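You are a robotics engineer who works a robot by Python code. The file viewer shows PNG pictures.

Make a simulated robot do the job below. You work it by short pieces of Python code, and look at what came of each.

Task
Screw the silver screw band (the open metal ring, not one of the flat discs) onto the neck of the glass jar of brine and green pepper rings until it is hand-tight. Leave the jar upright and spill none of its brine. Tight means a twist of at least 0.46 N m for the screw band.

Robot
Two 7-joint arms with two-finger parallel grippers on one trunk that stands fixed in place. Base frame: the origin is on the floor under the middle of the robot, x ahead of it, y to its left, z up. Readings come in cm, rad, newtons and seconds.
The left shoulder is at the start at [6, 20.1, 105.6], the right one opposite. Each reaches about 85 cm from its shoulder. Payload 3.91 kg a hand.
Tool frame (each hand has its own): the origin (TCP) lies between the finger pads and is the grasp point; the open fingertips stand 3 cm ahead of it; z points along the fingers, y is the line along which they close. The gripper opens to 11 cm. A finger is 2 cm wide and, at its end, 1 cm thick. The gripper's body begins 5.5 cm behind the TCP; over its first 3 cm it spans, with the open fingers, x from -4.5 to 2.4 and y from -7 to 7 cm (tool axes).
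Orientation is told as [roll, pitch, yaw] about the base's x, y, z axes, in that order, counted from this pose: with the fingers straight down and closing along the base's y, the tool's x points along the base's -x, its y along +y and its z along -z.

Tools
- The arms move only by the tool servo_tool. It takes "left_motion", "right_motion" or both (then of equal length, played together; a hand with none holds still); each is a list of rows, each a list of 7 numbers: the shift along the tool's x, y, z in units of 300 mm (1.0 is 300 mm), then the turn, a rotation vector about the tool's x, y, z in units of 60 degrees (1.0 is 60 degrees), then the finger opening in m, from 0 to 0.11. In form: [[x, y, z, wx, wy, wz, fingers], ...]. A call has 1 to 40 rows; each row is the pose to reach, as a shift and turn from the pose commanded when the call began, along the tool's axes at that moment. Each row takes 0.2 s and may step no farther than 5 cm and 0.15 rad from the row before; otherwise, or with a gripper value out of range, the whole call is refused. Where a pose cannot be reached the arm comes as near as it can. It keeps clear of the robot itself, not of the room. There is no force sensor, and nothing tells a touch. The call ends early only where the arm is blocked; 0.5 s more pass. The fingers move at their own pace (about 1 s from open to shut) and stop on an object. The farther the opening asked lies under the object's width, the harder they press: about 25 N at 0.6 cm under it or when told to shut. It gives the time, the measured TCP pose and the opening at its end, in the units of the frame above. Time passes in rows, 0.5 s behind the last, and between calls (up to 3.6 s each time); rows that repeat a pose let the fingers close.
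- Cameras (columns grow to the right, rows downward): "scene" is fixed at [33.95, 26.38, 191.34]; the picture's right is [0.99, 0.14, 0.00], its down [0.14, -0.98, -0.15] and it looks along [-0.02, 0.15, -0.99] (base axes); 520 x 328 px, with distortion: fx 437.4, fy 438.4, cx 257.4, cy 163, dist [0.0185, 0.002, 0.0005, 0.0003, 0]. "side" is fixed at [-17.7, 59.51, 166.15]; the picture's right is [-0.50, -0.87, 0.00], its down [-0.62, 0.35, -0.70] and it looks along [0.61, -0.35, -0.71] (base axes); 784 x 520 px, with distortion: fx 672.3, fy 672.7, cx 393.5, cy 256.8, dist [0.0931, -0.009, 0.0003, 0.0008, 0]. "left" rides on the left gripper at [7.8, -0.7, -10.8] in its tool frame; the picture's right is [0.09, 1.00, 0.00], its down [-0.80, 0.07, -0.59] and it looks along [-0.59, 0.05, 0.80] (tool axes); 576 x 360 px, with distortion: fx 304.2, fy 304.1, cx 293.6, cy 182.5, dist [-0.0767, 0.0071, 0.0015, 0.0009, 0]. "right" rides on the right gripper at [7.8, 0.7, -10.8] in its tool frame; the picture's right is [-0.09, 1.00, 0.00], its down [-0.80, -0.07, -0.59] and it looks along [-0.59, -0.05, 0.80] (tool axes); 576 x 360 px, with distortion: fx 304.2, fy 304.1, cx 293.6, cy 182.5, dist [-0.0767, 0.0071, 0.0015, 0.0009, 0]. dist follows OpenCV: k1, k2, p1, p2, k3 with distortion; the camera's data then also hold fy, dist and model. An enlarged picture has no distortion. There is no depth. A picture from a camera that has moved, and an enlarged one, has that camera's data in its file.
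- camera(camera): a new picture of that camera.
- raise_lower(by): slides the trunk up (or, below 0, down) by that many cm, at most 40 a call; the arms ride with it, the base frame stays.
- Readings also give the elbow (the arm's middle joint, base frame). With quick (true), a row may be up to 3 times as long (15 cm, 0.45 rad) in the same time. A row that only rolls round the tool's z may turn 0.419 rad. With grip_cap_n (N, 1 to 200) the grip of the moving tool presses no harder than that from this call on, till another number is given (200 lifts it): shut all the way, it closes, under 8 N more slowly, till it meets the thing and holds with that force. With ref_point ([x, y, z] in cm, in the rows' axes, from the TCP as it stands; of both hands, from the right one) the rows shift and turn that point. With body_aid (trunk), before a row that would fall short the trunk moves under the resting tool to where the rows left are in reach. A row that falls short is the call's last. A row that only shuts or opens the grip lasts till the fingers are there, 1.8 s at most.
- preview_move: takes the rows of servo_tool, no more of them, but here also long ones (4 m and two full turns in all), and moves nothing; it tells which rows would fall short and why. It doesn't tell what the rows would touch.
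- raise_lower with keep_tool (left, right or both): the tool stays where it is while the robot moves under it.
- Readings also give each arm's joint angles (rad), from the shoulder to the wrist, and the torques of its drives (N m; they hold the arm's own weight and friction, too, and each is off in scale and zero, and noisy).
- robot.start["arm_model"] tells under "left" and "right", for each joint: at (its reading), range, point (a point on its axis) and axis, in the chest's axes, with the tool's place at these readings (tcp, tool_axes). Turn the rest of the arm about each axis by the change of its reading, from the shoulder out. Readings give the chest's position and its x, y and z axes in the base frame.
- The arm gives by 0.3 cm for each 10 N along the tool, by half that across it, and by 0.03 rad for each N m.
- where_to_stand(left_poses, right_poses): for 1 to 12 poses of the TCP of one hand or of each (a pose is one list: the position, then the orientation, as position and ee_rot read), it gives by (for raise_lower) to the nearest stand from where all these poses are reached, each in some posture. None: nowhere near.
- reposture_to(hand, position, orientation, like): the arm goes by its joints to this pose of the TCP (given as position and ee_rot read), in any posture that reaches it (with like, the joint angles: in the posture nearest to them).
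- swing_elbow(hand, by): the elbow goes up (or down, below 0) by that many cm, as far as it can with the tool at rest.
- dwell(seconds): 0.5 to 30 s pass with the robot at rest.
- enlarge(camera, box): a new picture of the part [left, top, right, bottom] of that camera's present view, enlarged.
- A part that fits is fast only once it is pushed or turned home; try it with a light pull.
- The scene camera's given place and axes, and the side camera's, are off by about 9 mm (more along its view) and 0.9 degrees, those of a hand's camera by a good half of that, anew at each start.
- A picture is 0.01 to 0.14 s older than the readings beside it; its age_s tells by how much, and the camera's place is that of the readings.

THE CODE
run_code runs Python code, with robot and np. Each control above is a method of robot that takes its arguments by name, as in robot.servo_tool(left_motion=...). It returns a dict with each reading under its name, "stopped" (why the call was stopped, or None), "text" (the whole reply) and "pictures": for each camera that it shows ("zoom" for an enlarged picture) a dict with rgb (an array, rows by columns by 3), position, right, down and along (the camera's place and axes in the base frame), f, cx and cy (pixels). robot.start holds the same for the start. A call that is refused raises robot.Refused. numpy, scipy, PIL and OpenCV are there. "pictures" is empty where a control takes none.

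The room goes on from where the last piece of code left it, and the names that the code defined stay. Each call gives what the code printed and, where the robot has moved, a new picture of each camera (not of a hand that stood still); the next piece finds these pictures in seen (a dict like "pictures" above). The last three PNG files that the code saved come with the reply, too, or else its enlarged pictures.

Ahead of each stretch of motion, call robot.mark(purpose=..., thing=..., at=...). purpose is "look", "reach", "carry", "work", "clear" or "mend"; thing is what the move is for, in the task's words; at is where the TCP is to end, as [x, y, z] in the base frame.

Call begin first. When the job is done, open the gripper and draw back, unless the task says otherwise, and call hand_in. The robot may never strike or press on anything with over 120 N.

Request:
begin()

```text
The code runs in /workdir/runs/start0.
time: 0.0
left_position: [29.07, 33.91, 126.04]
left_ee_rot: [0.0, 0.002, 0.0]
left_opening: 10.98
left_joint angles: [0.218, -0.202, 0.201, 1.442, -0.325, 1.874, -0.124]
left_joint torques: [-1.25, -3.83, 1.88, -5.07, -0.02, 0.02, 0.0]
left_elbow: [-0.63, 30.23, 137.39]
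right_position: [37.69, 1.52, 123.94]
right_ee_rot: [0.001, 0.001, 0.0]
right_opening: 11.01
right_joint angles: [-0.653, 0.469, 0.269, 1.148, -0.342, 1.81, 0.874]
right_joint torques: [-2.76, -10.18, 1.3, -5.78, 0.06, 0.0, -0.02]
right_elbow: [18.06, -21.76, 137.15]
trunk travel left (down, up): [-50.0, 9.0]
chest position: [0.25, 0.08, 105.53]
chest axes: [[1.0, 0.0, -0.0011], [0.0, 1.0, -0.0007], [0.0011, 0.0007, 1.0]]
at 0 s; pictures: scene, right, left, side
```

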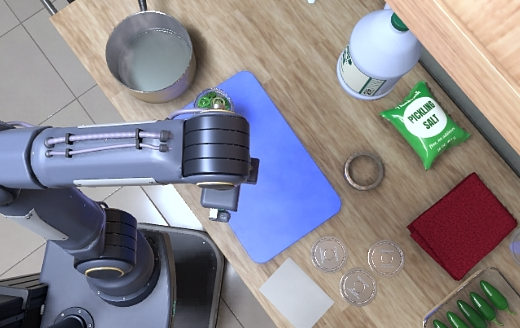

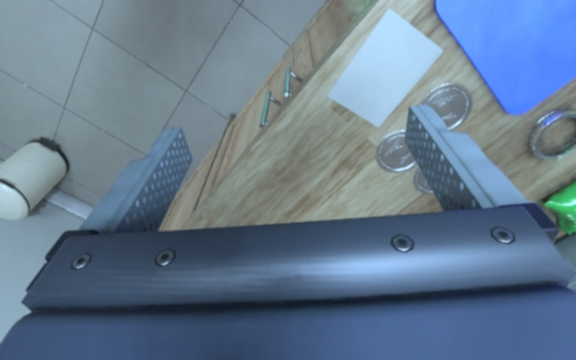

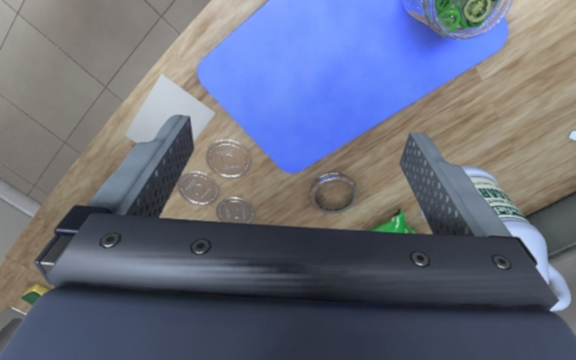

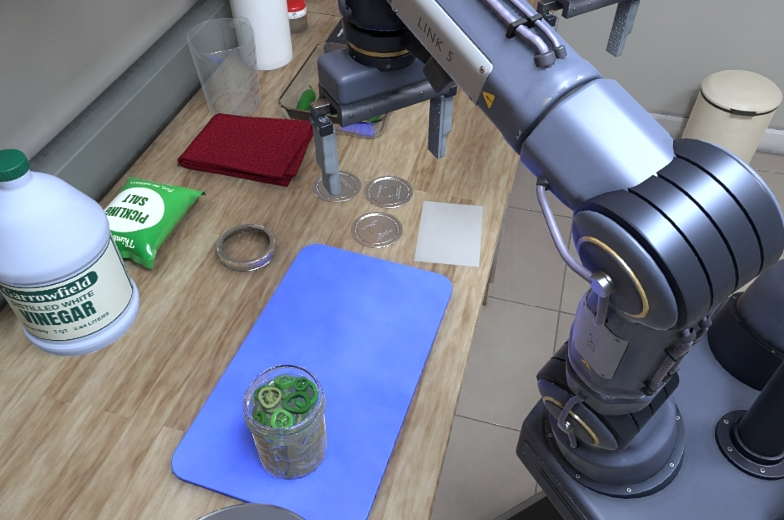

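```python
import json
print({k:v for k,v in robot.start.items() if k not in ('pictures','text')})
for k,p in robot.start['pictures'].items():
    print(k,{a:b for a,b in p.items() if a!='rgb'})
z1=robot.enlarge(camera='side',box=[215,345,365,495])
z2=robot.enlarge(camera='side',box=[195,200,305,290])
z3=robot.enlarge(camera='scene',box=[325,135,405,205])
for z in (z1,z2,z3):
    print({a:b for a,b in z['pictures']['zoom'].items() if a!='rgb'}, z['pictures']['zoom']['rgb'].shape)
```

```text
{'stopped': None, 'time': 0.0, 'left_position': [29.07, 33.91, 126.04], 'left_ee_rot': [0.0, 0.002, 0.0], 'left_opening': 10.98, 'left_joint angles': [0.218, -0.202, 0.201, 1.442, -0.325, 1.874, -0.124], 'left_joint torques': [-1.25, -3.83, 1.88, -5.07, -0.02, 0.02, 0.0], 'left_elbow': [-0.63, 30.23, 137.39], 'right_position': [37.69, 1.52, 123.94], 'right_ee_rot': [0.001, 0.001, 0.0], 'right_opening': 11.01, 'right_joint angles': [-0.653, 0.469, 0.269, 1.148, -0.342, 1.81, 0.874], 'right_joint torques': [-2.76, -10.18, 1.3, -5.78, 0.06, 0.0, -0.02], 'right_elbow': [18.06, -21.76, 137.15], 'trunk travel left (down, up)': [-50.0, 9.0], 'chest position': [0.25, 0.08, 105.53], 'chest axes': [[1.0, 0.0, -0.0011], [0.0, 1.0, -0.0007], [0.0011, 0.0007, 1.0]], 'arm_model': {'left': {'at': [0.21886, -0.20211, 0.20141, 1.44129, -0.32515, 1.87501, -0.12322], 'range': [[-2.25147, 2.25147], [-1.46608, 2.05949], [-2.56563, 2.56563], [0.03491, 2.6529], [-2.86234, 2.86234], [-2.00713, 2.00713], [-3.00197, 3.00197]], 'point': [[5.9, 14.55, -15.08], [5.89, 20.06, 0.04], [3.89, 23.05, 9.53], [-0.77, 30.01, 31.65], [8.68, 31.18, 34.66], [28.76, 33.66, 41.03], [28.77, 33.67, 34.03]], 'axis': [[-0.001, 0.3422, 0.9396], [-0.2169, 0.9172, -0.3343], [0.197, -0.2943, -0.9352], [-0.0212, 0.9524, -0.3041], [-0.9465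, -0.1171, -0.3007], [-0.123, 0.9924, 0.0005], [-0.001, -0.0007, 1.0]], 'slides': [False, False, False, False, False, False, False], 'tcp': [28.78, 33.68, 20.53], 'tool_axes': [[-1.0, 0.0, -0.001], [0.0, 1.0, 0.0007], [0.001, 0.0007, -1.0]]}, 'right': {'at': [-0.65275, 0.46949, 0.26913, 1.14895, -0.34226, 1.81043, 0.87511], 'range': [[-2.25147, 2.25147], [-1.46608, 2.05949], [-2.56563, 2.56563], [0.03491, 2.6529], [-2.86234, 2.86234], [-2.00713, 2.00713], [-3.00197, 3.00197]], 'point': [[5.9, -14.69, -15.1], [5.89, -20.22, 0.01], [9.52, -20.71, 9.47], [18.0, -21.86, 31.53], [24.22, -14.41, 33.91], [37.43, 1.4, 38.97], [37.44, 1.4, 31.97]], 'axis': [[0.001, 0.3436, -0.9391], [-0.6076, 0.7461, 0.2723], [0.3584, -0.0484, 0.9323], [-0.7742, 0.5426, 0.3258], [0.6227, 0.7453, 0.2385], [-0.7674, 0.6412, -0.0001], [0.0009, 0.0009, -1.0]], 'slides': [False, False, False, False, False, False, False], 'tcp': [37.45, 1.42, 18.47], 'tool_axes': [[-1.0, 0.0004, -0.0008], [0.0004, 1.0, 0.0009], [0.0009, 0.0009, -1.0]]}}}
scene {'position': array([ 33.95,  26.38, 191.34]), 'right': array([0.9898, 0.1424, 0.    ]), 'down': array([ 0.1407, -0.978 , -0.1541]), 'along': array([-0.0219,  0.1526, -0.9881]), 'f': 437.4, 'cx': 257.4, 'cy': 163.0, 'fy': 438.4, 'dist': array([0.0185, 0.002 , 0.0005, 0.0003, 0.    ]), 'model': 'radial', 'age_s': 0.034}
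right {'position': array([ 30.14,   2.31, 134.75]), 'right': array([ 8.94e-02,  9.96e-01, -2.00e-04]), 'down': array([ 0.8011, -0.0718,  0.5942]), 'along': array([ 0.5918, -0.0533, -0.8043]), 'f': 304.2, 'cx': 293.6, 'cy': 182.5, 'fy': 304.1, 'dist': array([-0.0767,  0.0071,  0.0015,  0.0009,  0.    ]), 'model': 'radial', 'age_s': 0.022}
left {'position': array([ 21.31,  33.06, 136.73]), 'right': array([-8.820e-02,  9.961e-01, -6.000e-04]), 'down': array([0.8026, 0.0714, 0.5923]), 'along': array([ 0.59  ,  0.0516, -0.8058]), 'f': 304.2, 'cx': 293.6, 'cy': 182.5, 'fy': 304.1, 'dist': array([-0.0767,  0.0071,  0.0015,  0.0009,  0.    ]), 'model': 'radial', 'age_s': 0.044}
side {'position': array([-17.7 ,  59.51, 166.15]), 'right': array([-0.4958, -0.8684,  0.    ]), 'down': array([-0.6208,  0.3544, -0.6993]), 'along': array([ 0.6073, -0.3467, -0.7148]), 'f': 672.3, 'cx': 393.5, 'cy': 256.8, 'fy': 672.7, 'dist': array([ 0.0931, -0.009 ,  0.0003,  0.0008,  0.    ]), 'model': 'radial', 'age_s': 0.027}
{'position': array([-17.7 ,  59.51, 166.15]), 'right': array([-0.4958, -0.8684,  0.    ]), 'down': array([-0.6208,  0.3544, -0.6993]), 'along': array([ 0.6073, -0.3467, -0.7148]), 'f': 2366.8, 'cx': 753.5, 'cy': -307.9, 'age_s': 0.027} (521, 784, 3)
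{'position': array([-17.7 ,  59.51, 166.15]), 'right': array([-0.4958, -0.8684,  0.    ]), 'down': array([-0.6208,  0.3544, -0.6993]), 'along': array([ 0.6073, -0.3467, -0.7148]), 'f': 3898.0, 'cx': 1219.4, 'cy': 328.3, 'age_s': 0.027} (521, 784, 3)
{'position': array([ 33.95,  26.38, 191.34]), 'right': array([0.9898, 0.1424, 0.    ]), 'down': array([ 0.1407, -0.978 , -0.1541]), 'along': array([-0.0219,  0.1526, -0.9881]), 'f': 2051.8, 'cx': -243.8, 'cy': 130.9, 'age_s': 0.034} (327, 520, 3)
at 0 s; pictures: 002_zoom.png, 003_zoom.png, 004_zoom.png
```

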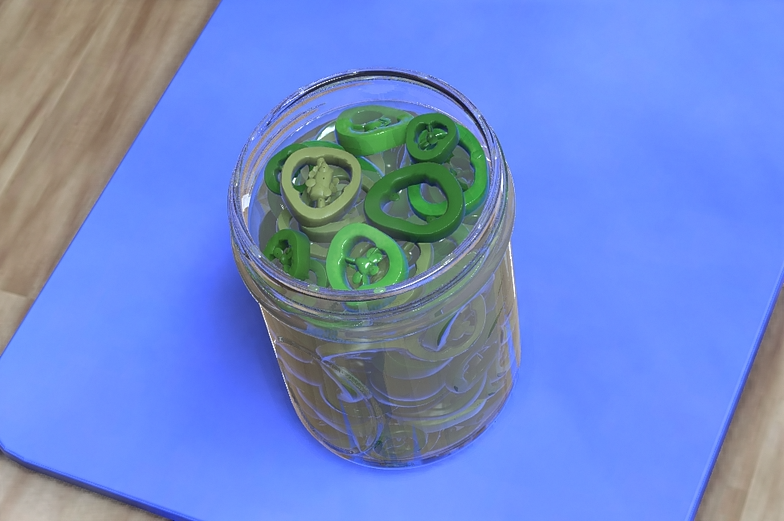

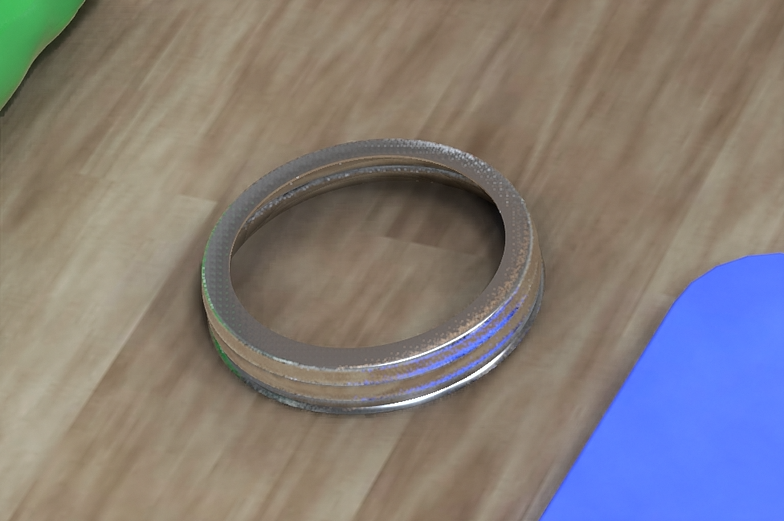

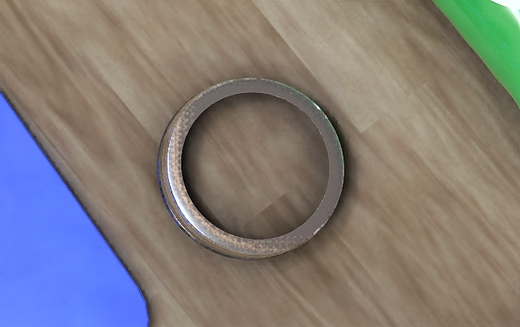

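```python
Z={'side_jar':z1['pictures']['zoom'],'side_band':z2['pictures']['zoom'],'scene_band':z3['pictures']['zoom']}
Z['left_band']=robot.enlarge(camera='left',box=[285,160,381,220])['pictures']['zoom']
Z['left_jar']=robot.enlarge(camera='left',box=[395,0,525,80])['pictures']['zoom']
Z['scene_jar']=robot.enlarge(camera='scene',box=[175,75,260,130])['pictures']['zoom']
for k,z in Z.items(): print(k,z['f'],z['cx'],z['cy'],z['rgb'].shape)
```

```text
side_jar 2366.8 753.5 -307.9 (521, 784, 3)
side_band 3898.0 1219.4 328.3 (521, 784, 3)
scene_band 2051.8 -243.8 130.9 (327, 520, 3)
left_band 1804.8 52.7 134.3 (358, 576, 3)
left_jar 1164.2 -388.2 758.3 (358, 576, 3)
scene_jar 2614.0 498.3 524.2 (327, 520, 3)
at 0 s; pictures: 005_zoom.png, 006_zoom.png, 007_zoom.png
```

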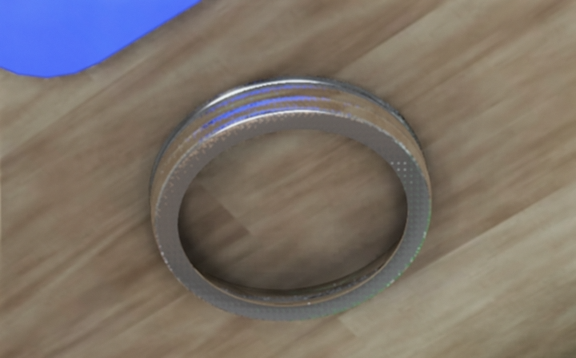

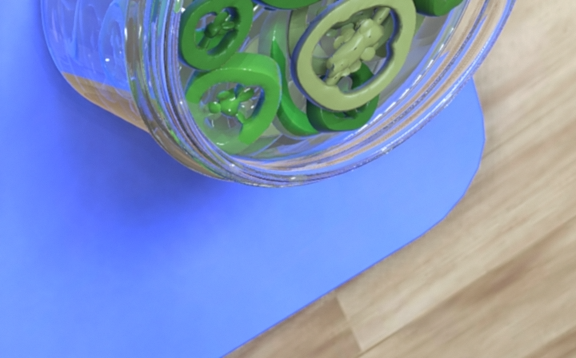

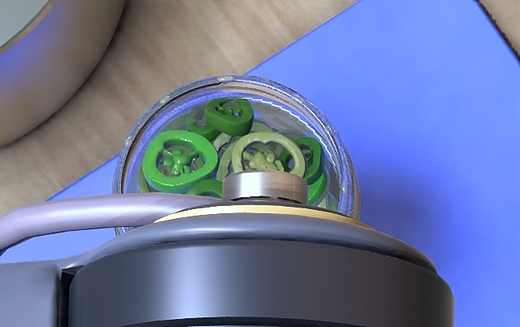

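```python
import cv2
from PIL import Image, ImageDraw
from scipy.optimize import least_squares
from scipy.spatial.transform import Rotation as Rot
def ray(p,u,v):
    f=p['f']; fy=p.get('fy',f)
    x=(u-p['cx'])/f; y=(v-p['cy'])/fy
    if 'dist' in p and p['dist'] is not None:
        K=np.array([[f,0,p['cx']],[0,fy,p['cy']],[0,0,1.]])
        x,y=cv2.undistortPoints(np.array([[[u,v]]],float),K,np.array(p['dist'],float))[0,0]
    d=np.array(p['along'])+x*np.array(p['right'])+y*np.array(p['down'])
    return np.array(p['position'],float), d/np.linalg.norm(d)
def proj(p,P):
    P=np.atleast_2d(P)-np.array(p['position'])
    z=P@np.array(p['along']); x=P@np.array(p['right'])/z; y=P@np.array(p['down'])/z
    if 'dist' in p and p['dist'] is not None:
        k1,k2,p1,p2,k3=p['dist']; r2=x*x+y*y; rad=1+k1*r2+k2*r2*r2+k3*r2**3
        x,y=x*rad+2*p1*x*y+p2*(r2+2*x*x), y*rad+p1*(r2+2*y*y)+2*p2*x*y
    return np.c_[x*p['f']+p['cx'], y*p.get('fy',p['f'])+p['cy']]
def tri(obs):
    A=np.zeros((3,3)); b=np.zeros(3); rs=[]
    for p,u,v in obs:
        o,d=ray(p,u,v); M=np.eye(3)-np.outer(d,d); A+=M; b+=M@o; rs.append((o,M))
    X=np.linalg.solve(A,b)
    return X,[round(float(np.linalg.norm(M@(X-o))),2) for o,M in rs]
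def onz(p,u,v,z):
    o,d=ray(p,u,v); return o+d*(z-o[2])/d[2]
S0=robot.start['pictures']
print('band',tri([(Z['side_band'],367.5,252),(Z['scene_band'],255.5,166),(Z['left_band'],293,208)]))
print('band',tri([(Z['side_band'],367.5,252),(Z['scene_band'],255.5,166)]))
print('band',tri([(S0['right'],557,133),(Z['left_band'],293,208)]))
print('pepper pale',tri([(Z['side_jar'],322,180),(Z['scene_jar'],265,160),(Z['left_jar'],355,48)]))
print('pepper bright',tri([(Z['side_jar'],366,259),(Z['scene_jar'],180,158)]))
print('pepper small',tri([(Z['side_jar'],285,254),(Z['scene_jar'],229,110)]))
# discs, paper corners
for name,obs in {
 'disc1':[(S0['side'],377,229),(S0['scene'],328.5,254),(S0['left'],228.5,159),(S0['right'],445,106)],
 'disc2':[(S0['side'],389,191),(S0['scene'],358,287),(S0['left'],198,189),(S0['right'],400,151)],
 'paperA':[(S0['side'],415,261),(S0['scene'],289,257.5),(S0['left'],215,113),(S0['right'],444,51)],
 'paperB':[(S0['side'],479,266),(S0['scene'],260,290),(S0['left'],162,74),(S0['right'],389,9)],
 'paperC':[(S0['side'],423,201),(S0['scene'],334,302),(S0['right'],379,127)],
}.items(): print(name,tri(obs), tri(obs[-2:]))
```

```text
band (array([55.19233071, 43.05128622, 94.94217252]), [0.72, 0.3, 0.97])
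band (array([55.38064457, 42.94839446, 95.67507005]), [0.11, 0.11])
band (array([55.51277503, 43.54690803, 92.35234929]), [0.39, 0.39])
pepper pale (array([ 22.56304627,  51.02468098, 104.909799  ]), [0.41, 0.22, 0.37])
pepper bright (array([ 19.58095663,  50.97362952, 104.9514839 ]), [0.28, 0.28])
pepper small (array([ 20.95963777,  52.94508101, 104.85763845]), [0.3, 0.3])
disc1 (array([49.92851188, 23.72600279, 92.76759736]), [1.04, 0.25, 0.7, 0.96]) (array([50.12666863, 24.01124581, 91.15561448]), [0.37, 0.37])
disc2 (array([57.16057485, 17.67345729, 92.66835858]), [1.08, 0.2, 0.81, 0.79]) (array([57.69991161, 17.88445916, 90.91818323]), [0.24, 0.24])
paperA (array([41.52585466, 21.89766157, 92.70587459]), [0.63, 0.18, 0.65, 0.56]) (array([41.63804236, 22.18939527, 91.37360563]), [0.23, 0.23])
paperB (array([36.04972466, 14.11107261, 92.46276685]), [0.7, 0.28, 0.83, 0.64]) (array([36.00896101, 14.27080428, 90.85552809]), [0.31, 0.31])
paperC (array([52.27523435, 13.69005878, 93.18990415]), [0.57, 0.28, 0.75]) (array([52.70105896, 13.76271988, 91.12021835]), [0.17, 0.17])
at 0 s; pictures: none, as the robot has not moved
```

```python
def pose_R(rpy):
    R0=np.diag([-1.,1,-1])
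    return Rot.from_euler('xyz',rpy).as_matrix()@R0
st=robot.start
def tool2base(rd,hand,P):
    return np.array(rd[hand+'_position'])+np.atleast_2d(P)@pose_R(rd[hand+'_ee_rot']).T
def show(p,pts,name,scale=1,col=(255,0,0),r=2):
    im=Image.fromarray(np.asarray(p['rgb']).astype(np.uint8)).convert('RGB')
    if scale!=1: im=im.resize((int(im.width*scale),int(im.height*scale)),Image.BICUBIC)
    d=ImageDraw.Draw(im)
    if pts is not None and len(pts):
        for u,v in proj(p,pts):
            u=(u+.5)*scale-.5; v=(v+.5)*scale-.5
            d.ellipse([u-r,v-r,u+r,v+r],fill=col)
    im.save(name)
tips=np.array([[x,y,3] for x in(-1,1) for y in (-6.5,-5.5,5.5,6.5)])
Z['side_fl']=robot.enlarge(camera='side',box=[295,80,475,205])['pictures']['zoom']
Z['left_f1']=robot.enlarge(camera='left',box=[90,100,250,230])['pictures']['zoom']
Z['left_f2']=robot.enlarge(camera='left',box=[370,115,530,245])['pictures']['zoom']
for k in ('side_fl','left_f1','left_f2'):
    show(Z[k],tool2base(st,'left',tips),k+'.png',scale=1.5)
    print(k,proj(Z[k],tool2base(st,'left',tips)).round(1)*1.5)
```

```text
side_fl [[891.75 456.6 ]
 [840.9  474.75]
 [246.6  685.8 ]
 [189.3  706.2 ]
 [956.25 520.5 ]
 [904.8  539.25]
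 [303.3  757.95]
 [245.25 779.1 ]]
left_f1 [[ 456.15  230.1 ]
 [ 532.95  235.8 ]
 [1345.8   296.85]
 [1416.9   302.1 ]
 [ 431.7    89.85]
 [ 514.8    96.6 ]
 [1390.95  167.4 ]
 [1467.3   173.55]]
left_f2 [[-687.9   168.75]
 [-611.85  174.45]
 [ 194.4   234.9 ]
 [ 265.05  240.15]
 [-712.2    29.7 ]
 [-629.85   36.3 ]
 [ 239.25  106.5 ]
 [ 315.    112.65]]
at 0 s; pictures: side_fl.png, left_f1.png, left_f2.png
```

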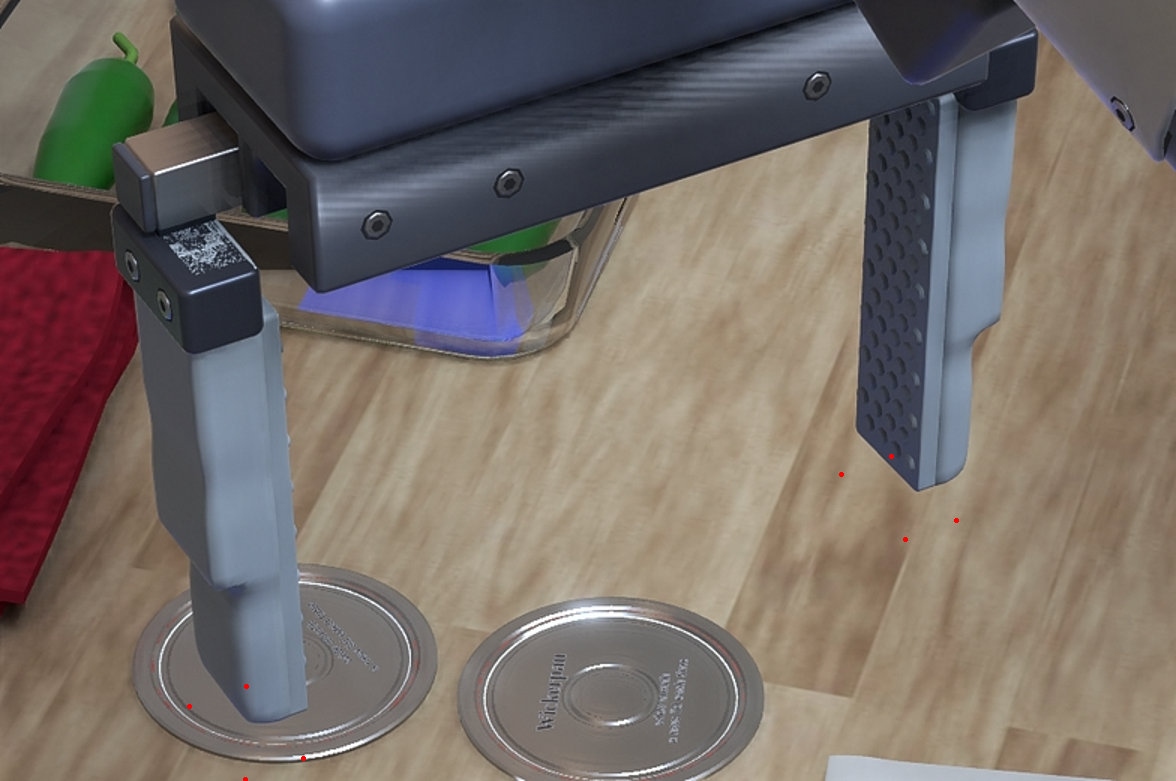

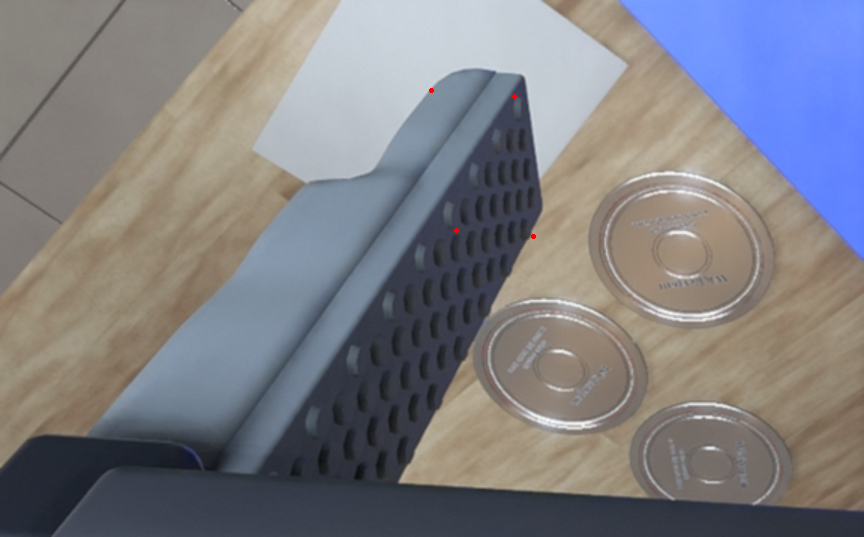

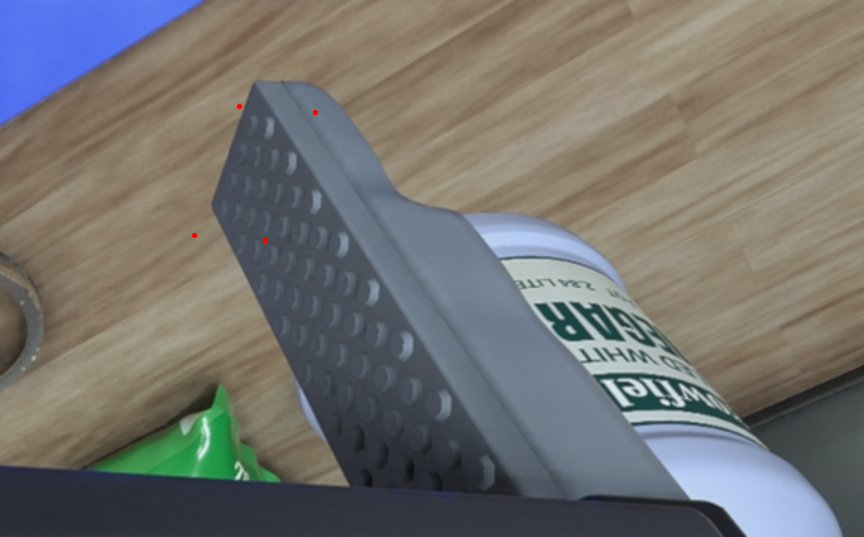

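```python
SZ={'scene':(520,328),'side':(784,520),'left':(576,360),'right':(576,360)}
def tiles(cam,n=3,box=None):
    W,H=SZ[cam]
    l,t,r,b=box if box else (0,0,W,H)
    out=[]
    w=(r-l)/n; h=(b-t)/n
    for i in range(n):
        for j in range(n):
            bx=[int(max(0,l+i*w-4)),int(max(0,t+j*h-3)),int(min(W,l+(i+1)*w+4)),int(min(H,t+(j+1)*h+3))]
            out.append(robot.enlarge(camera=cam,box=bx)['pictures']['zoom'])
    return out
def ortho(ps,z,x0=-5,x1=85,y0=-10,y1=85,res=0.08):
    xs=np.arange(x0,x1,res); ys=np.arange(y1,y0,-res)
    X,Y=np.meshgrid(xs,ys); P=np.c_[X.ravel(),Y.ravel(),np.full(X.size,z)]
    out=np.zeros(X.shape+(3,),np.uint8); m=np.zeros(X.shape,bool)
    for p in ps:
        uv=proj(p,P).astype(np.float32); H,W=p['rgb'].shape[:2]
        dep=(P-p['position'])@p['along']
        ok=((uv[:,0]>=1)&(uv[:,0]<W-2)&(uv[:,1]>=1)&(uv[:,1]<H-2)&(dep>1)).reshape(X.shape)
        im=cv2.remap(np.ascontiguousarray(p['rgb']).astype(np.uint8),uv[:,0].reshape(X.shape),uv[:,1].reshape(X.shape),cv2.INTER_LINEAR)
        out[ok]=im[ok]; m|=ok
    return out,m,xs,ys
T0={c:tiles(c,3,None if c in('scene','side') else (0,0,576,260)) for c in SZ}
O0={c:ortho(T0[c],92.0) for c in SZ}
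big=np.vstack([np.hstack([O0['scene'][0],O0['side'][0]]),np.hstack([O0['left'][0],O0['right'][0]])])
Image.fromarray(big).resize((big.shape[1]*2//3,big.shape[0]*2//3),Image.LANCZOS).save('ortho.png')
Z['right_f1']=robot.enlarge(camera='right',box=[90,110,250,240])['pictures']['zoom']
Z['right_f2']=robot.enlarge(camera='right',box=[370,90,530,220])['pictures']['zoom']
for k in ('right_f1','right_f2'):
    show(Z[k],tool2base(st,'right',tips),k+'.png',scale=1.5)
```

```text
at 0 s; pictures: ortho.png, right_f1.png, right_f2.png
```

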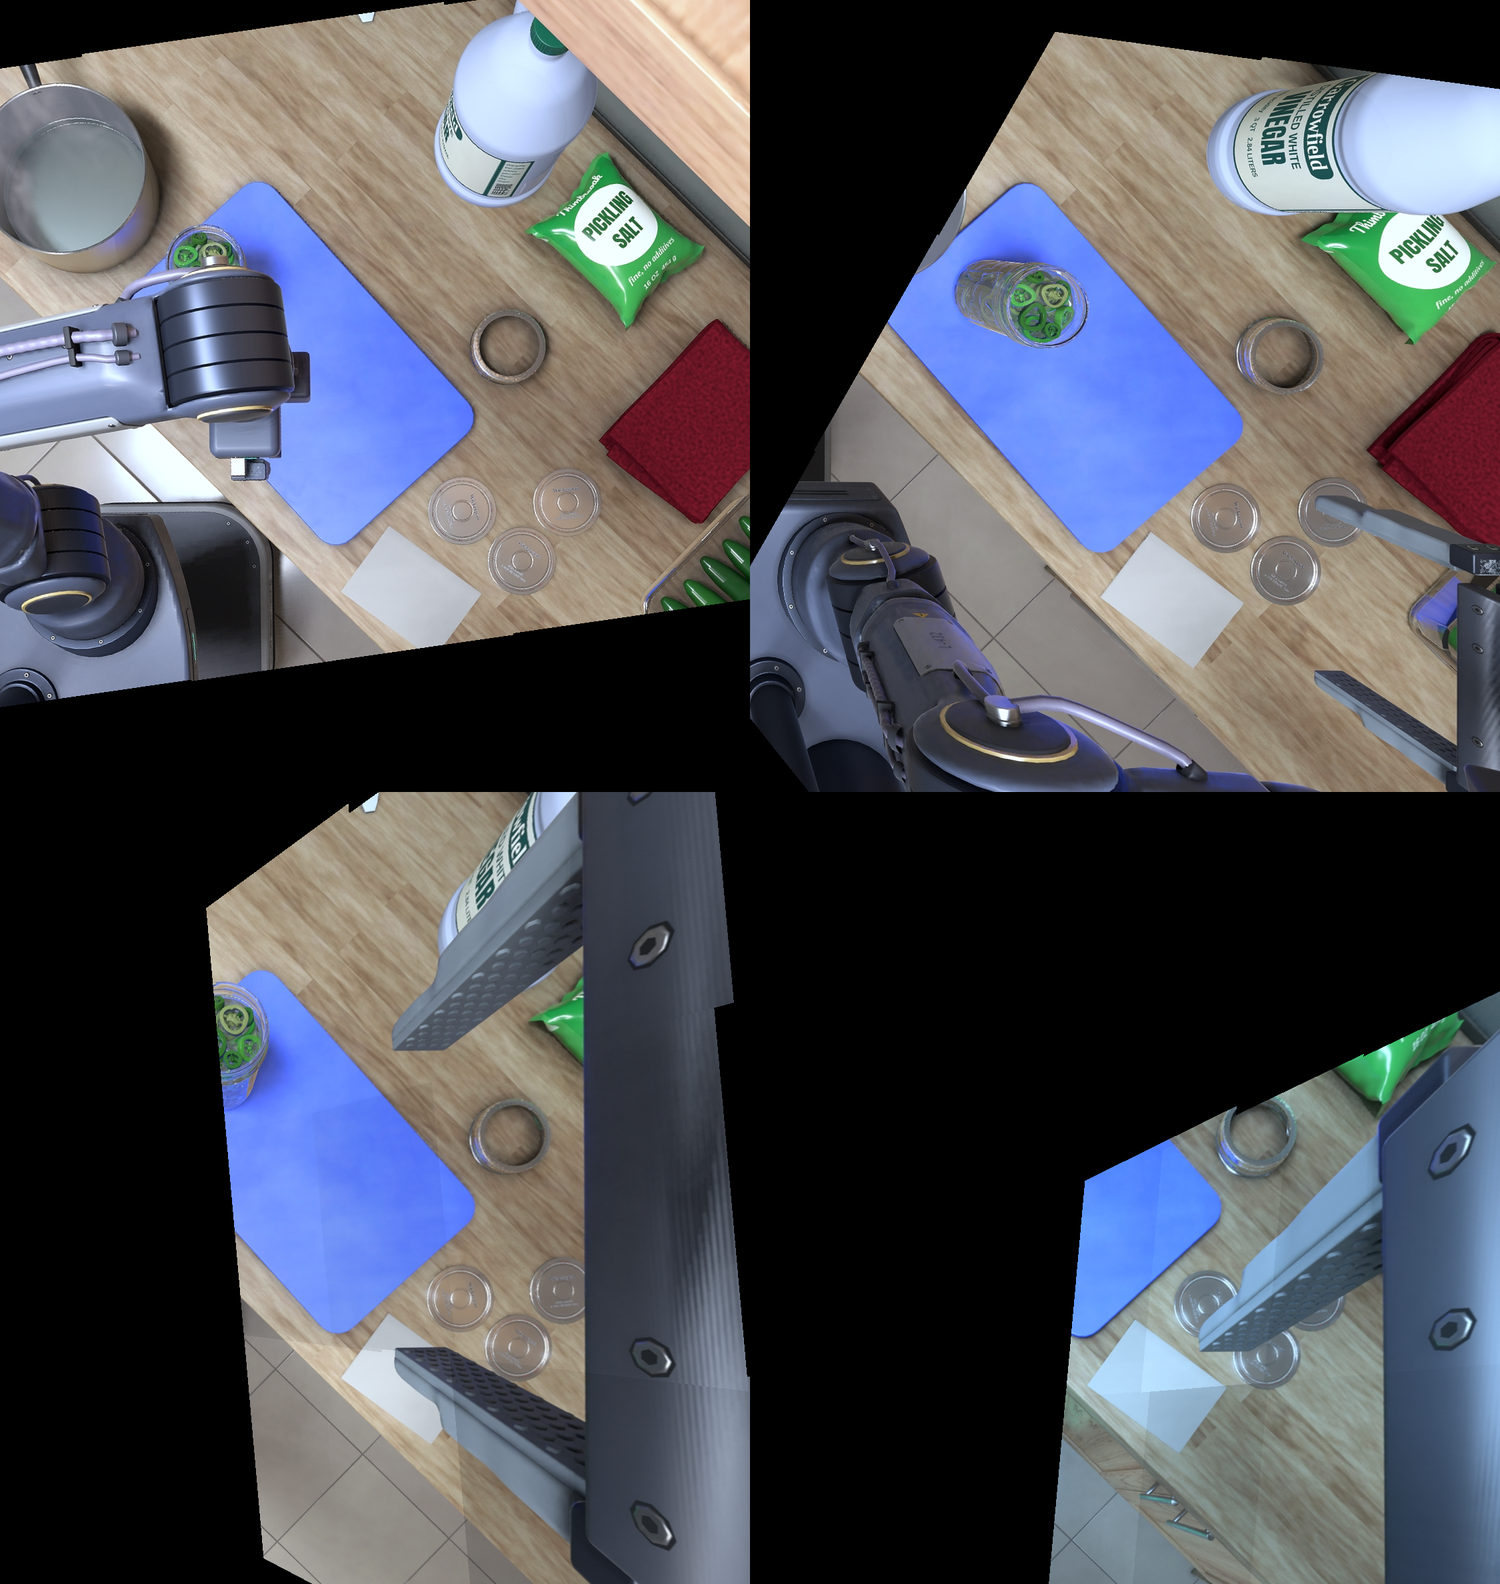

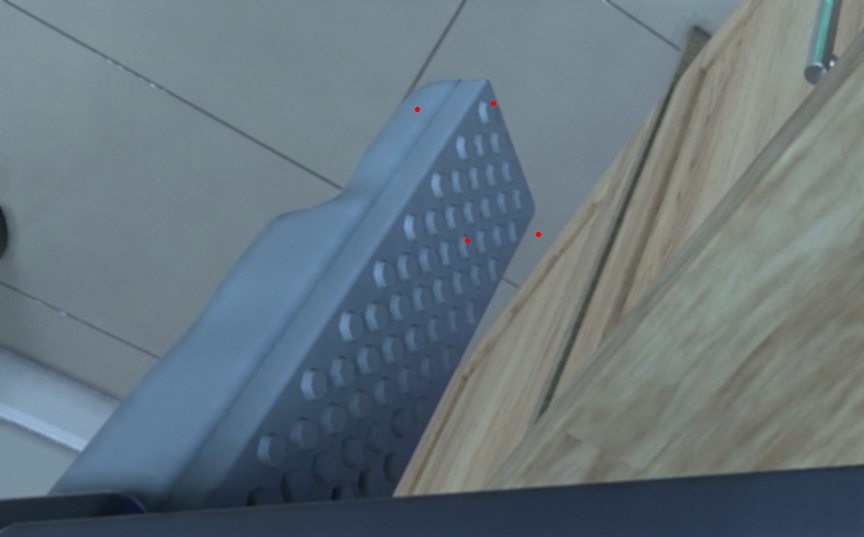

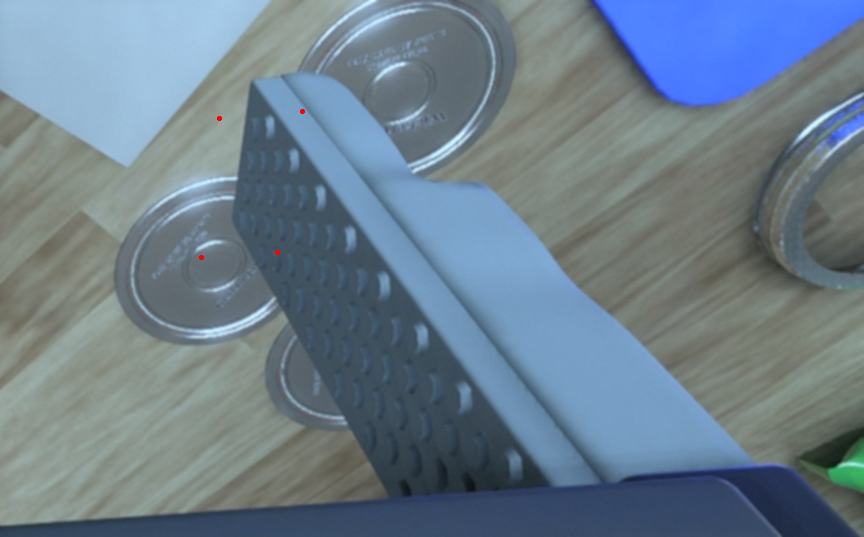

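```python
def cam_axes(p):
    R=np.array([p['right'],p['down'],p['along']],float).T
    U,_,Vt=np.linalg.svd(R); return U@Vt
def corr(p,c):
    R=cam_axes(p); q=dict(p)
    q['position']=np.array(p['position'])+R@c[:3]
    R2=R@Rot.from_rotvec(c[3:]).as_matrix()
    q['right'],q['down'],q['along']=R2.T
    return q
def prep(o):
    g=cv2.cvtColor(o,cv2.COLOR_RGB2GRAY).astype(np.float32); g=np.log(g+10)
    return cv2.GaussianBlur(g,(0,0),1.0)-cv2.GaussianBlur(g,(0,0),6)
def woodmask(o):
    o=o.astype(float); return (o[...,0]>o[...,2]*0.98)&(o[...,0]<o[...,1]*1.45)&(o[...,1]<o[...,0]*1.15)&(o.sum(2)>120)
def match(A,B,z,step=25,hw=22,sr=30,th=0.7):
    a,ma,xs,ys=A; b,mb,_,_=B
    ga,gb=prep(a),prep(b); wa=woodmask(a)&ma
    res=xs[1]-xs[0]; out=[]
    for r in range(hw+sr,a.shape[0]-hw-sr-1,step):
        for c in range(hw+sr,a.shape[1]-hw-sr-1,step):
            if wa[r-hw:r+hw+1,c-hw:c+hw+1].mean()<0.97 or not mb[r-hw:r+hw+1,c-hw:c+hw+1].all(): continue
            s=cv2.matchTemplate(gb[r-hw-sr:r+hw+sr+1,c-hw-sr:c+hw+sr+1],ga[r-hw:r+hw+1,c-hw:c+hw+1],cv2.TM_CCOEFF_NORMED)
            i,j=np.unravel_index(s.argmax(),s.shape)
            if s[i,j]<th or min(i,j)<1 or max(i,j)>2*sr-1: continue
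            g=np.array([s[i+1,j]-s[i-1,j],s[i,j+1]-s[i,j-1]])/2
            hxy=(s[i+1,j+1]+s[i-1,j-1]-s[i+1,j-1]-s[i-1,j+1])/4
            Hh=np.array([[s[i+1,j]+s[i-1,j]-2*s[i,j],hxy],[hxy,s[i,j+1]+s[i,j-1]-2*s[i,j]]])
            if np.linalg.eigvalsh(Hh).max()>-0.004: continue
            d=-np.linalg.solve(Hh,g)
            if abs(d).max()>1.2: continue
            out.append(([xs[c],ys[r],z],[xs[c]+(j-sr+d[1])*res,ys[r]-(i-sr+d[0])*res,z]))
    return np.array(out).reshape(-1,2,3)
def camdir(p,P):
    d=(np.atleast_2d(P)-p['position'])@cam_axes(p); return d/np.linalg.norm(d,axis=1,keepdims=True)
PAIRS=[]  # (camA, picA(nominal), dirsA, camB, picB, dirsB)
names=['scene','side','left','right']
for i in range(4):
    for j in range(i+1,4):
        a,b=names[i],names[j]
        m=match(O0[a],O0[b],92.0)
        print(a,b,len(m), np.median(m[:,1]-m[:,0],axis=0) if len(m) else '')
        if len(m): PAIRS.append((a,S0[a],camdir(S0[a],m[:,0]),b,S0[b],camdir(S0[b],m[:,1])))
def us(u,v,s=1.5): return ((u+.5)/s-.5,(v+.5)/s-.5)
KNOWN=[] # cam, pic, uv, hand, reading, (sx,sy)
for cam,key,hand,lst in [
 ('left','left_f1','left',[((524,75),(1,-1)),((541,212),(-1,-1))]),
 ('left','left_f2','left',[((256,81),(1,1)),((212,207),(-1,1))]),
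 ('right','right_f1','right',[((488,80),(1,-1)),((535,212),(-1,-1))]),
 ('right','right_f2','right',[((251,79),(1,1)),((232,217),(-1,1))]),
 ('side','side_fl','left',[((857,431),(-1,-1)),((919,491),(1,-1)),((307,709),(1,1))])]:
    for uv,s in lst: KNOWN.append((cam,Z[key],us(*uv),hand,st,s))
def hit(p,c,dirs,h):
    q=corr(p,c); D=dirs@cam_axes(q).T
    return q['position']+D*((h-q['position'][2])/D[:,2])[:,None]
def unpack(x): return {n:x[6*i:6*i+6] for i,n in enumerate(names)},x[24],x[25:28]
def resid(x,split=False):
    C,h,fg=unpack(x); r=[];parts=[]
    for a,pa,da,b,pb,db in PAIRS:
        e=(hit(pa,C[a],da,h)-hit(pb,C[b],db,h))[:,:2]
        parts.append(e); r.append(e.ravel()/0.06/max(1,np.sqrt(len(e)/25)))
    kk=[]
    for cam,p,uv,hand,rd,s in KNOWN:
        P=tool2base(rd,hand,[s[0]*(1+fg[0]),s[1]*(rd[hand+'_opening']/2+fg[1]),3+fg[2]])
        q=corr(p,C[cam]); e=(proj(q,P)[0]-uv)/q['f']*np.linalg.norm(P[0]-q['position'])
        kk.append(e); r.append(e/(0.03 if cam==hand else 0.1))
    for n in names:
        k=1 if n in('scene','side') else 0.55
        r.append(C[n]/np.array([.5,.5,.9,.009,.009,.009])/k)
    r.append(fg/np.array([.05,.05,.08]))
    if split: return parts,np.array(kk)
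    return np.concatenate(r)
x0=np.zeros(28); x0[24]=92
sol=least_squares(resid,x0,loss='soft_l1',f_scale=2)
CAL,HC,FG=unpack(sol.x)
np.set_printoptions(precision=3,suppress=True,linewidth=150)
print(CAL,HC,FG)
parts,kk=resid(sol.x,True)
print([round(float(np.median(np.linalg.norm(e,axis=1))),3) for e in parts]); print(kk)
cov=np.linalg.inv(sol.jac.T@sol.jac); print('sd',np.sqrt(np.diag(cov)))
```

```text
scene side 226 [ 1.99300524 -0.47127663  0.        ]
scene left 191 [0.13926969 0.15990721 0.        ]
scene right 52 [-0.6778615  -0.28489085  0.        ]
side left 207 [-1.91347637  0.59991543  0.        ]
side right 70 [-2.01387217  1.05662055  0.        ]
left right 44 [-0.23449534 -1.08748503  0.        ]
{'scene': array([ 0.39 , -0.048, -0.427, -0.002,  0.005,  0.016]), 'side': array([-0.182,  0.284,  0.032, -0.008,  0.002, -0.004]), 'left': array([ 0.087,  0.26 , -0.13 , -0.005, -0.016,  0.006]), 'right': array([ 0.077,  0.193,  0.37 , -0.009, -0.014,  0.01 ])} 91.19432640236737 [-0.028  0.1    0.015]
[0.025, 0.026, 0.052, 0.029, 0.03, 0.054]
[[ 0.004  0.024]
 [ 0.036 -0.004]
 [-0.005 -0.013]
 [ 0.012 -0.011]
 [-0.023 -0.01 ]
 [-0.011 -0.026]
 [-0.01  -0.007]
 [-0.006  0.052]
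 [-0.068 -0.094]
 [-0.062 -0.046]
 [-0.062 -0.025]]
sd [0.294 0.218 0.181 0.002 0.003 0.001 0.12  0.11  0.187 0.001 0.001 0.001 0.025 0.055 0.125 0.001 0.001 0.001 0.025 0.059 0.128 0.002 0.001 0.001
 0.148 0.013 0.041 0.077]
at 0 s; pictures: none, as the robot has not moved
```

```python
def cc(key): return corr(Z[key],CAL[key.split('_')[0]])
def circ(c,r,n=90):
    t=np.linspace(0,2*np.pi,n,endpoint=False); return np.c_[c[0]+r*np.cos(t),c[1]+r*np.sin(t),np.full(n,c[2])]
def fitcircle(obs,c0,r0):
    def f(x):
        r=[]
        for p,pts in obs:
            for u,v in pts: r.append(np.linalg.norm(onz(p,u,v,x[2])[:2]-x[:2])-x[3])
        return np.array(r)
    s=least_squares(f,np.r_[c0,r0]); return s.x,s.fun
bi,e=fitcircle([(cc('side_band'),[(230,272),(505,232),(388,156),(345,347),(300,179),(440,326)]),
                (cc('scene_band'),[(182,166),(329,166),(255,93),(255,239)]),
                (cc('left_band'),[(178,222),(408,205),(300,128),(285,289)])],[55,43,93],3.5)
print('band inner',bi,e)
jr,e=fitcircle([(cc('side_jar'),[(228,200),(507,170),(378,69),(355,299),(285,100),(460,262)]),
                (cc('scene_jar'),[(113,190),(236,76),(358,195),(150,108),(325,118)])],[21,51,105],4)
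print('jar rim',jr,e)
print('pepper pale',tri([(cc('side_jar'),322,180),(cc('scene_jar'),265,160),(cc('left_jar'),355,48)]))
show(cc('side_band'),np.vstack([circ(bi[:3],bi[3]),circ(bi[:3],4.3),circ([bi[0],bi[1],HC],4.45)]),'a.png',1.5,r=1.5)
show(cc('side_jar'),np.vstack([circ(jr[:3],jr[3]),circ([jr[0],jr[1],HC+.8],3.8)]),'b.png',1.5,r=1.5)
show(cc('left_jar'),np.vstack([circ(jr[:3],jr[3]),circ([jr[0],jr[1],HC+.8],3.8)]),'c.png',1.5,r=1.5)
```

```text
band inner [56.933 42.911 92.689  3.549] [ 0.083  0.051  0.174 -0.084  0.075 -0.029 -0.05   0.124  0.05   0.042  0.021  0.118 -0.042 -0.533]
jar rim [ 22.215  50.314 103.472   4.192] [-0.003  0.078 -0.101 -0.15  -0.086 -0.019  0.007  0.057  0.149  0.086 -0.018]
pepper pale (array([ 23.125,  51.542, 103.158]), [0.09, 0.18, 0.11])
at 0 s; pictures: a.png, b.png, c.png
```

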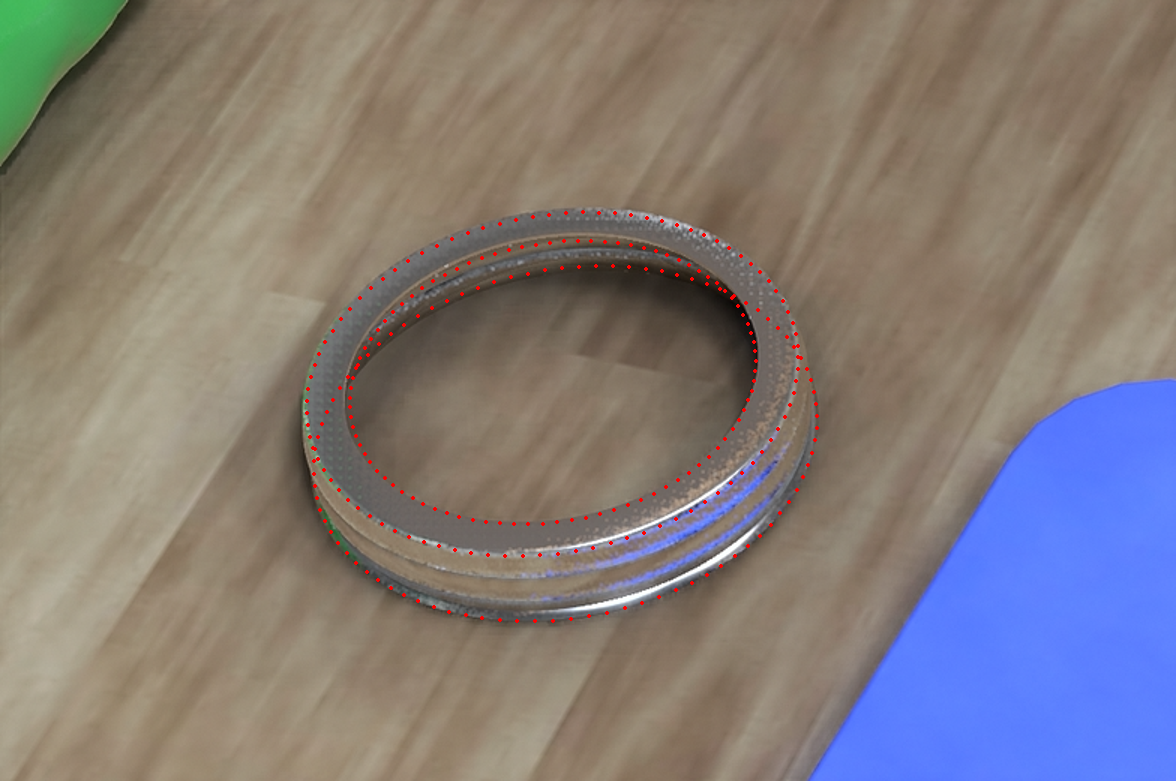

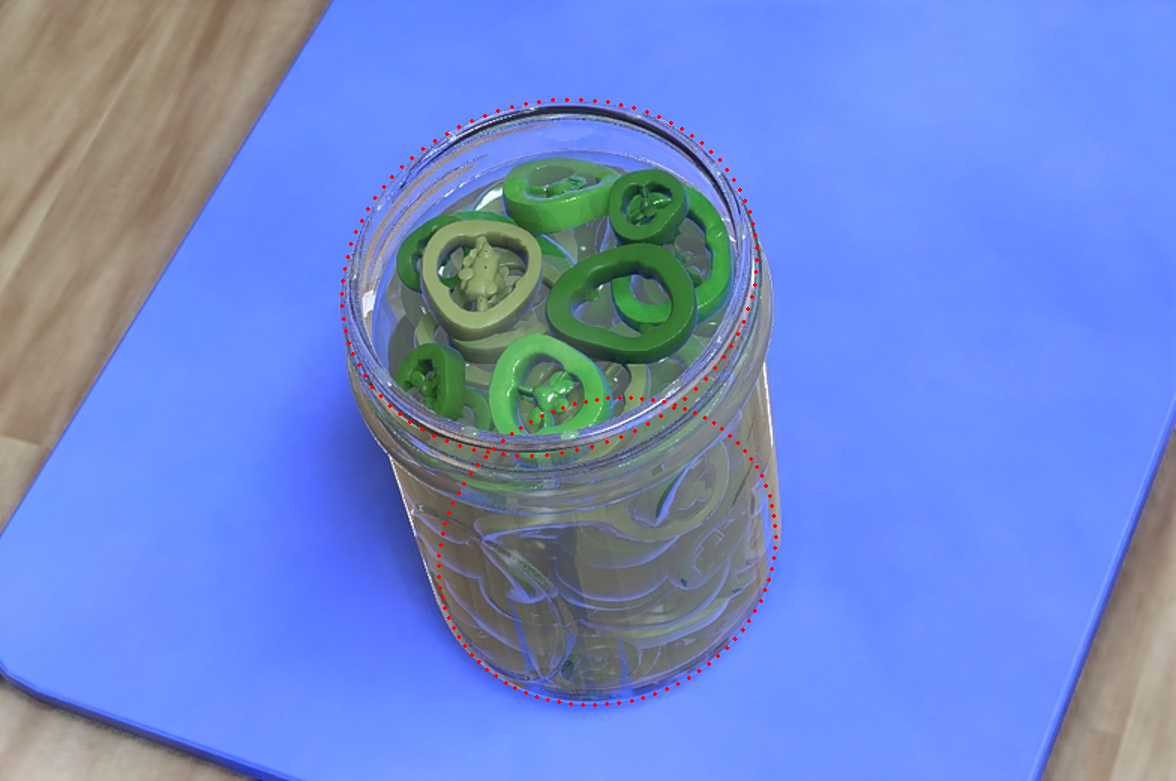

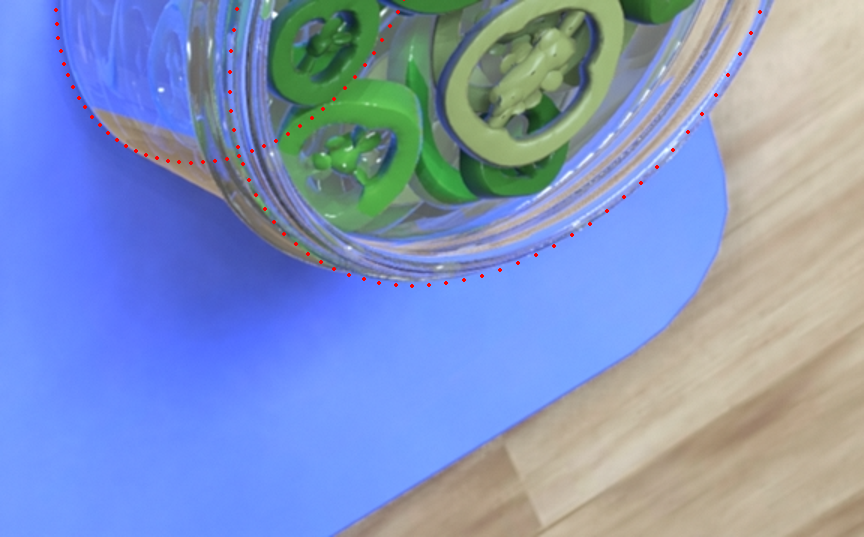

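```python
AM=st['arm_model']
def fk(hand,q,rd=None,full=False):
    rd=rd or st; m=AM[hand]; R=np.eye(3); t=np.zeros(3); pts=[]; axs=[]
    for i in range(7):
        p=np.array(m['point'][i]); a=np.array(m['axis'][i]); a=a/np.linalg.norm(a)
        pts.append(R@p+t); axs.append(R@a)
        Ri=Rot.from_rotvec(a*(q[i]-m['at'][i])).as_matrix()
        t=t+R@(p-Ri@p); R=R@Ri
    Ca=np.array(rd['chest axes']).T; c=np.array(rd['chest position'])
    P=c+Ca@(R@np.array(m['tcp'])+t); Rt=Ca@R@np.array(m['tool_axes']).T
    if full: return P,Rt,np.array(pts)@Ca.T+c,np.array(axs)@Ca.T
    return P,Rt
def jac(hand,q,rd=None):
    P,Rt,pts,axs=fk(hand,q,rd,True)
    return np.vstack([np.cross(axs,P-pts).T/100,axs.T])
def iktrack(hand,q,poses):
    q=np.array(q,float); out=[]; rg=np.array(AM[hand]['range'])
    for P,R in poses:
        for _ in range(30):
            p,r=fk(hand,q); e=np.r_[(P-p)/100,Rot.from_matrix(R@r.T).as_rotvec()]
            J=jac(hand,q); q=q+0.5*J.T@np.linalg.solve(J@J.T+1e-4*np.eye(6),e); q=np.clip(q,rg[:,0],rg[:,1])
        out.append((q.copy(),np.linalg.norm(e)))
    return out
def Rdown(yaw): return pose_R([0,0,yaw])
def Rside(head,tilt):
    z=np.array([np.cos(head)*np.cos(tilt),np.sin(head)*np.cos(tilt),-np.sin(tilt)])
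    x=np.array([np.cos(head)*np.sin(tilt),np.sin(head)*np.sin(tilt),np.cos(tilt)])
    return np.c_[x,np.cross(z,x),z]
def rpy(R): return Rot.from_matrix(R@np.diag([-1.,1,-1])).as_euler('xyz')
def rows(P0,R0,poses,op):
    op=np.broadcast_to(op,(len(poses),)); out=[]
    for (P,R),o in zip(poses,op):
        out.append([*map(float,R0.T@(P-P0)/30),*map(float,Rot.from_matrix(R0.T@R).as_rotvec()/(np.pi/3)),float(o)])
    return out
def ease(n,a=0.25):
    t=(np.arange(n*20)+.5)/(n*20); v=np.minimum(1,np.minimum(t,1-t)/a); v=np.sin(v*np.pi/2)
    s=np.cumsum(v); return s[19::20]/s[-1]
def bez(pts,s):
    pts=[np.array(p,float) for p in pts]
    while len(pts)>1: pts=[(1-s)*a+s*b for a,b in zip(pts,pts[1:])]
    return pts[0]
def slerp(Ra,Rb,s): return Ra@Rot.from_rotvec(Rot.from_matrix(Ra.T@Rb).as_rotvec()*s).as_matrix()
def steps(P0,R0,poses):
    ps=[(P0,R0)]+list(poses)
    return max(np.linalg.norm(b[0]-a[0]) for a,b in zip(ps,ps[1:])),max(Rot.from_matrix(a[1].T@b[1]).magnitude() for a,b in zip(ps,ps[1:]))
JAR=np.array([22.2,50.3,103.6]); BAND=np.array([56.95,42.95,92.8])
PL0=np.array(st['left_position']);RL0=pose_R(st['left_ee_rot']);PR0=np.array(st['right_position']);RR0=pose_R(st['right_ee_rot'])
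for head in (80,90,105,120):
    Rg=Rside(np.radians(head),np.radians(12)); Pg=np.array([JAR[0],JAR[1],96.5])-1.5*Rg[:,2]
    Ppre=Pg-10*Rg[:,2]
    poses=[(bez([PR0,Ppre-10*Rg[:,2]+[0,0,5],Ppre],s),slerp(RR0,Rg,s)) for s in ease(20)]+[(Ppre+(Pg-Ppre)*s,Rg) for s in ease(5)]
    o=iktrack('right',st['right_joint angles'],poses)
    print(head,steps(PR0,RR0,poses),o[-1],fk('right',o[-1][0],full=True)[2][[3,5]], max(e for _,e in o))
    pv=robot.preview_move(right_motion=rows(PR0,RR0,poses,0.11)); print(pv['text'])
# pot
for z in (100,103,106):
    print(z,[onz(corr(S0['scene'],CAL['scene']),u,v,z) for u,v in [(106,52),(193,50),(150,11),(148,92)]])
```

```text
80 (np.float64(4.050692191104074), 0.12797265066263352) (array([-0.74 ,  1.656,  0.95 ,  1.341,  0.155, -0.598,  1.818]), np.float64(2.833108397178289e-11)) [[ 31.008   2.187 110.644]
 [ 18.456  29.11  101.08 ]] 2.4715717006304813e-10
every row is in reach
90 (np.float64(3.884028050162561), 0.12079334034522332) (array([-0.609,  1.773,  1.131,  1.305,  0.244, -0.367,  1.438]), np.float64(2.825556080191828e-11)) [[ 33.303  -0.015 105.689]
 [ 22.195  28.782 101.079]] 2.3391300014132515e-10
every row is in reach
105 (np.float64(3.7657716951154625), 0.11070101859618738) (array([-0.63 ,  1.685,  0.975,  1.163,  0.664,  0.085,  1.105]), np.float64(2.828145102169348e-11)) [[ 33.283  -0.238 108.713]
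 [ 27.767  29.514 101.078]] 2.1348101211261843e-10
every row is in reach
120 (np.float64(3.823530894841034), 0.10166275526657495) (array([-0.757,  1.633,  0.703,  0.903,  0.677,  0.593,  1.27 ]), np.float64(2.75542150404774e-11)) [[ 30.673   2.341 111.516]
 [ 32.956  31.663 101.079]] 1.9770156893180492e-10
every row is in reach
100 [array([ -3.368,  60.699, 100.   ]), array([ 15.515,  63.617, 100.   ]), array([  4.662,  71.424, 100.   ]), array([  7.24 ,  52.891, 100.   ])]
103 [array([ -2.135,  59.579, 103.   ]), array([ 16.131,  62.401, 103.   ]), array([  5.632,  69.953, 103.   ]), array([  8.126,  52.025, 103.   ])]
106 [array([ -0.903,  58.458, 106.   ]), array([ 16.746,  61.185, 106.   ]), array([  6.602,  68.482, 106.   ]), array([  9.011,  51.16 , 106.   ])]
at 0 s; pictures: scene, side
```

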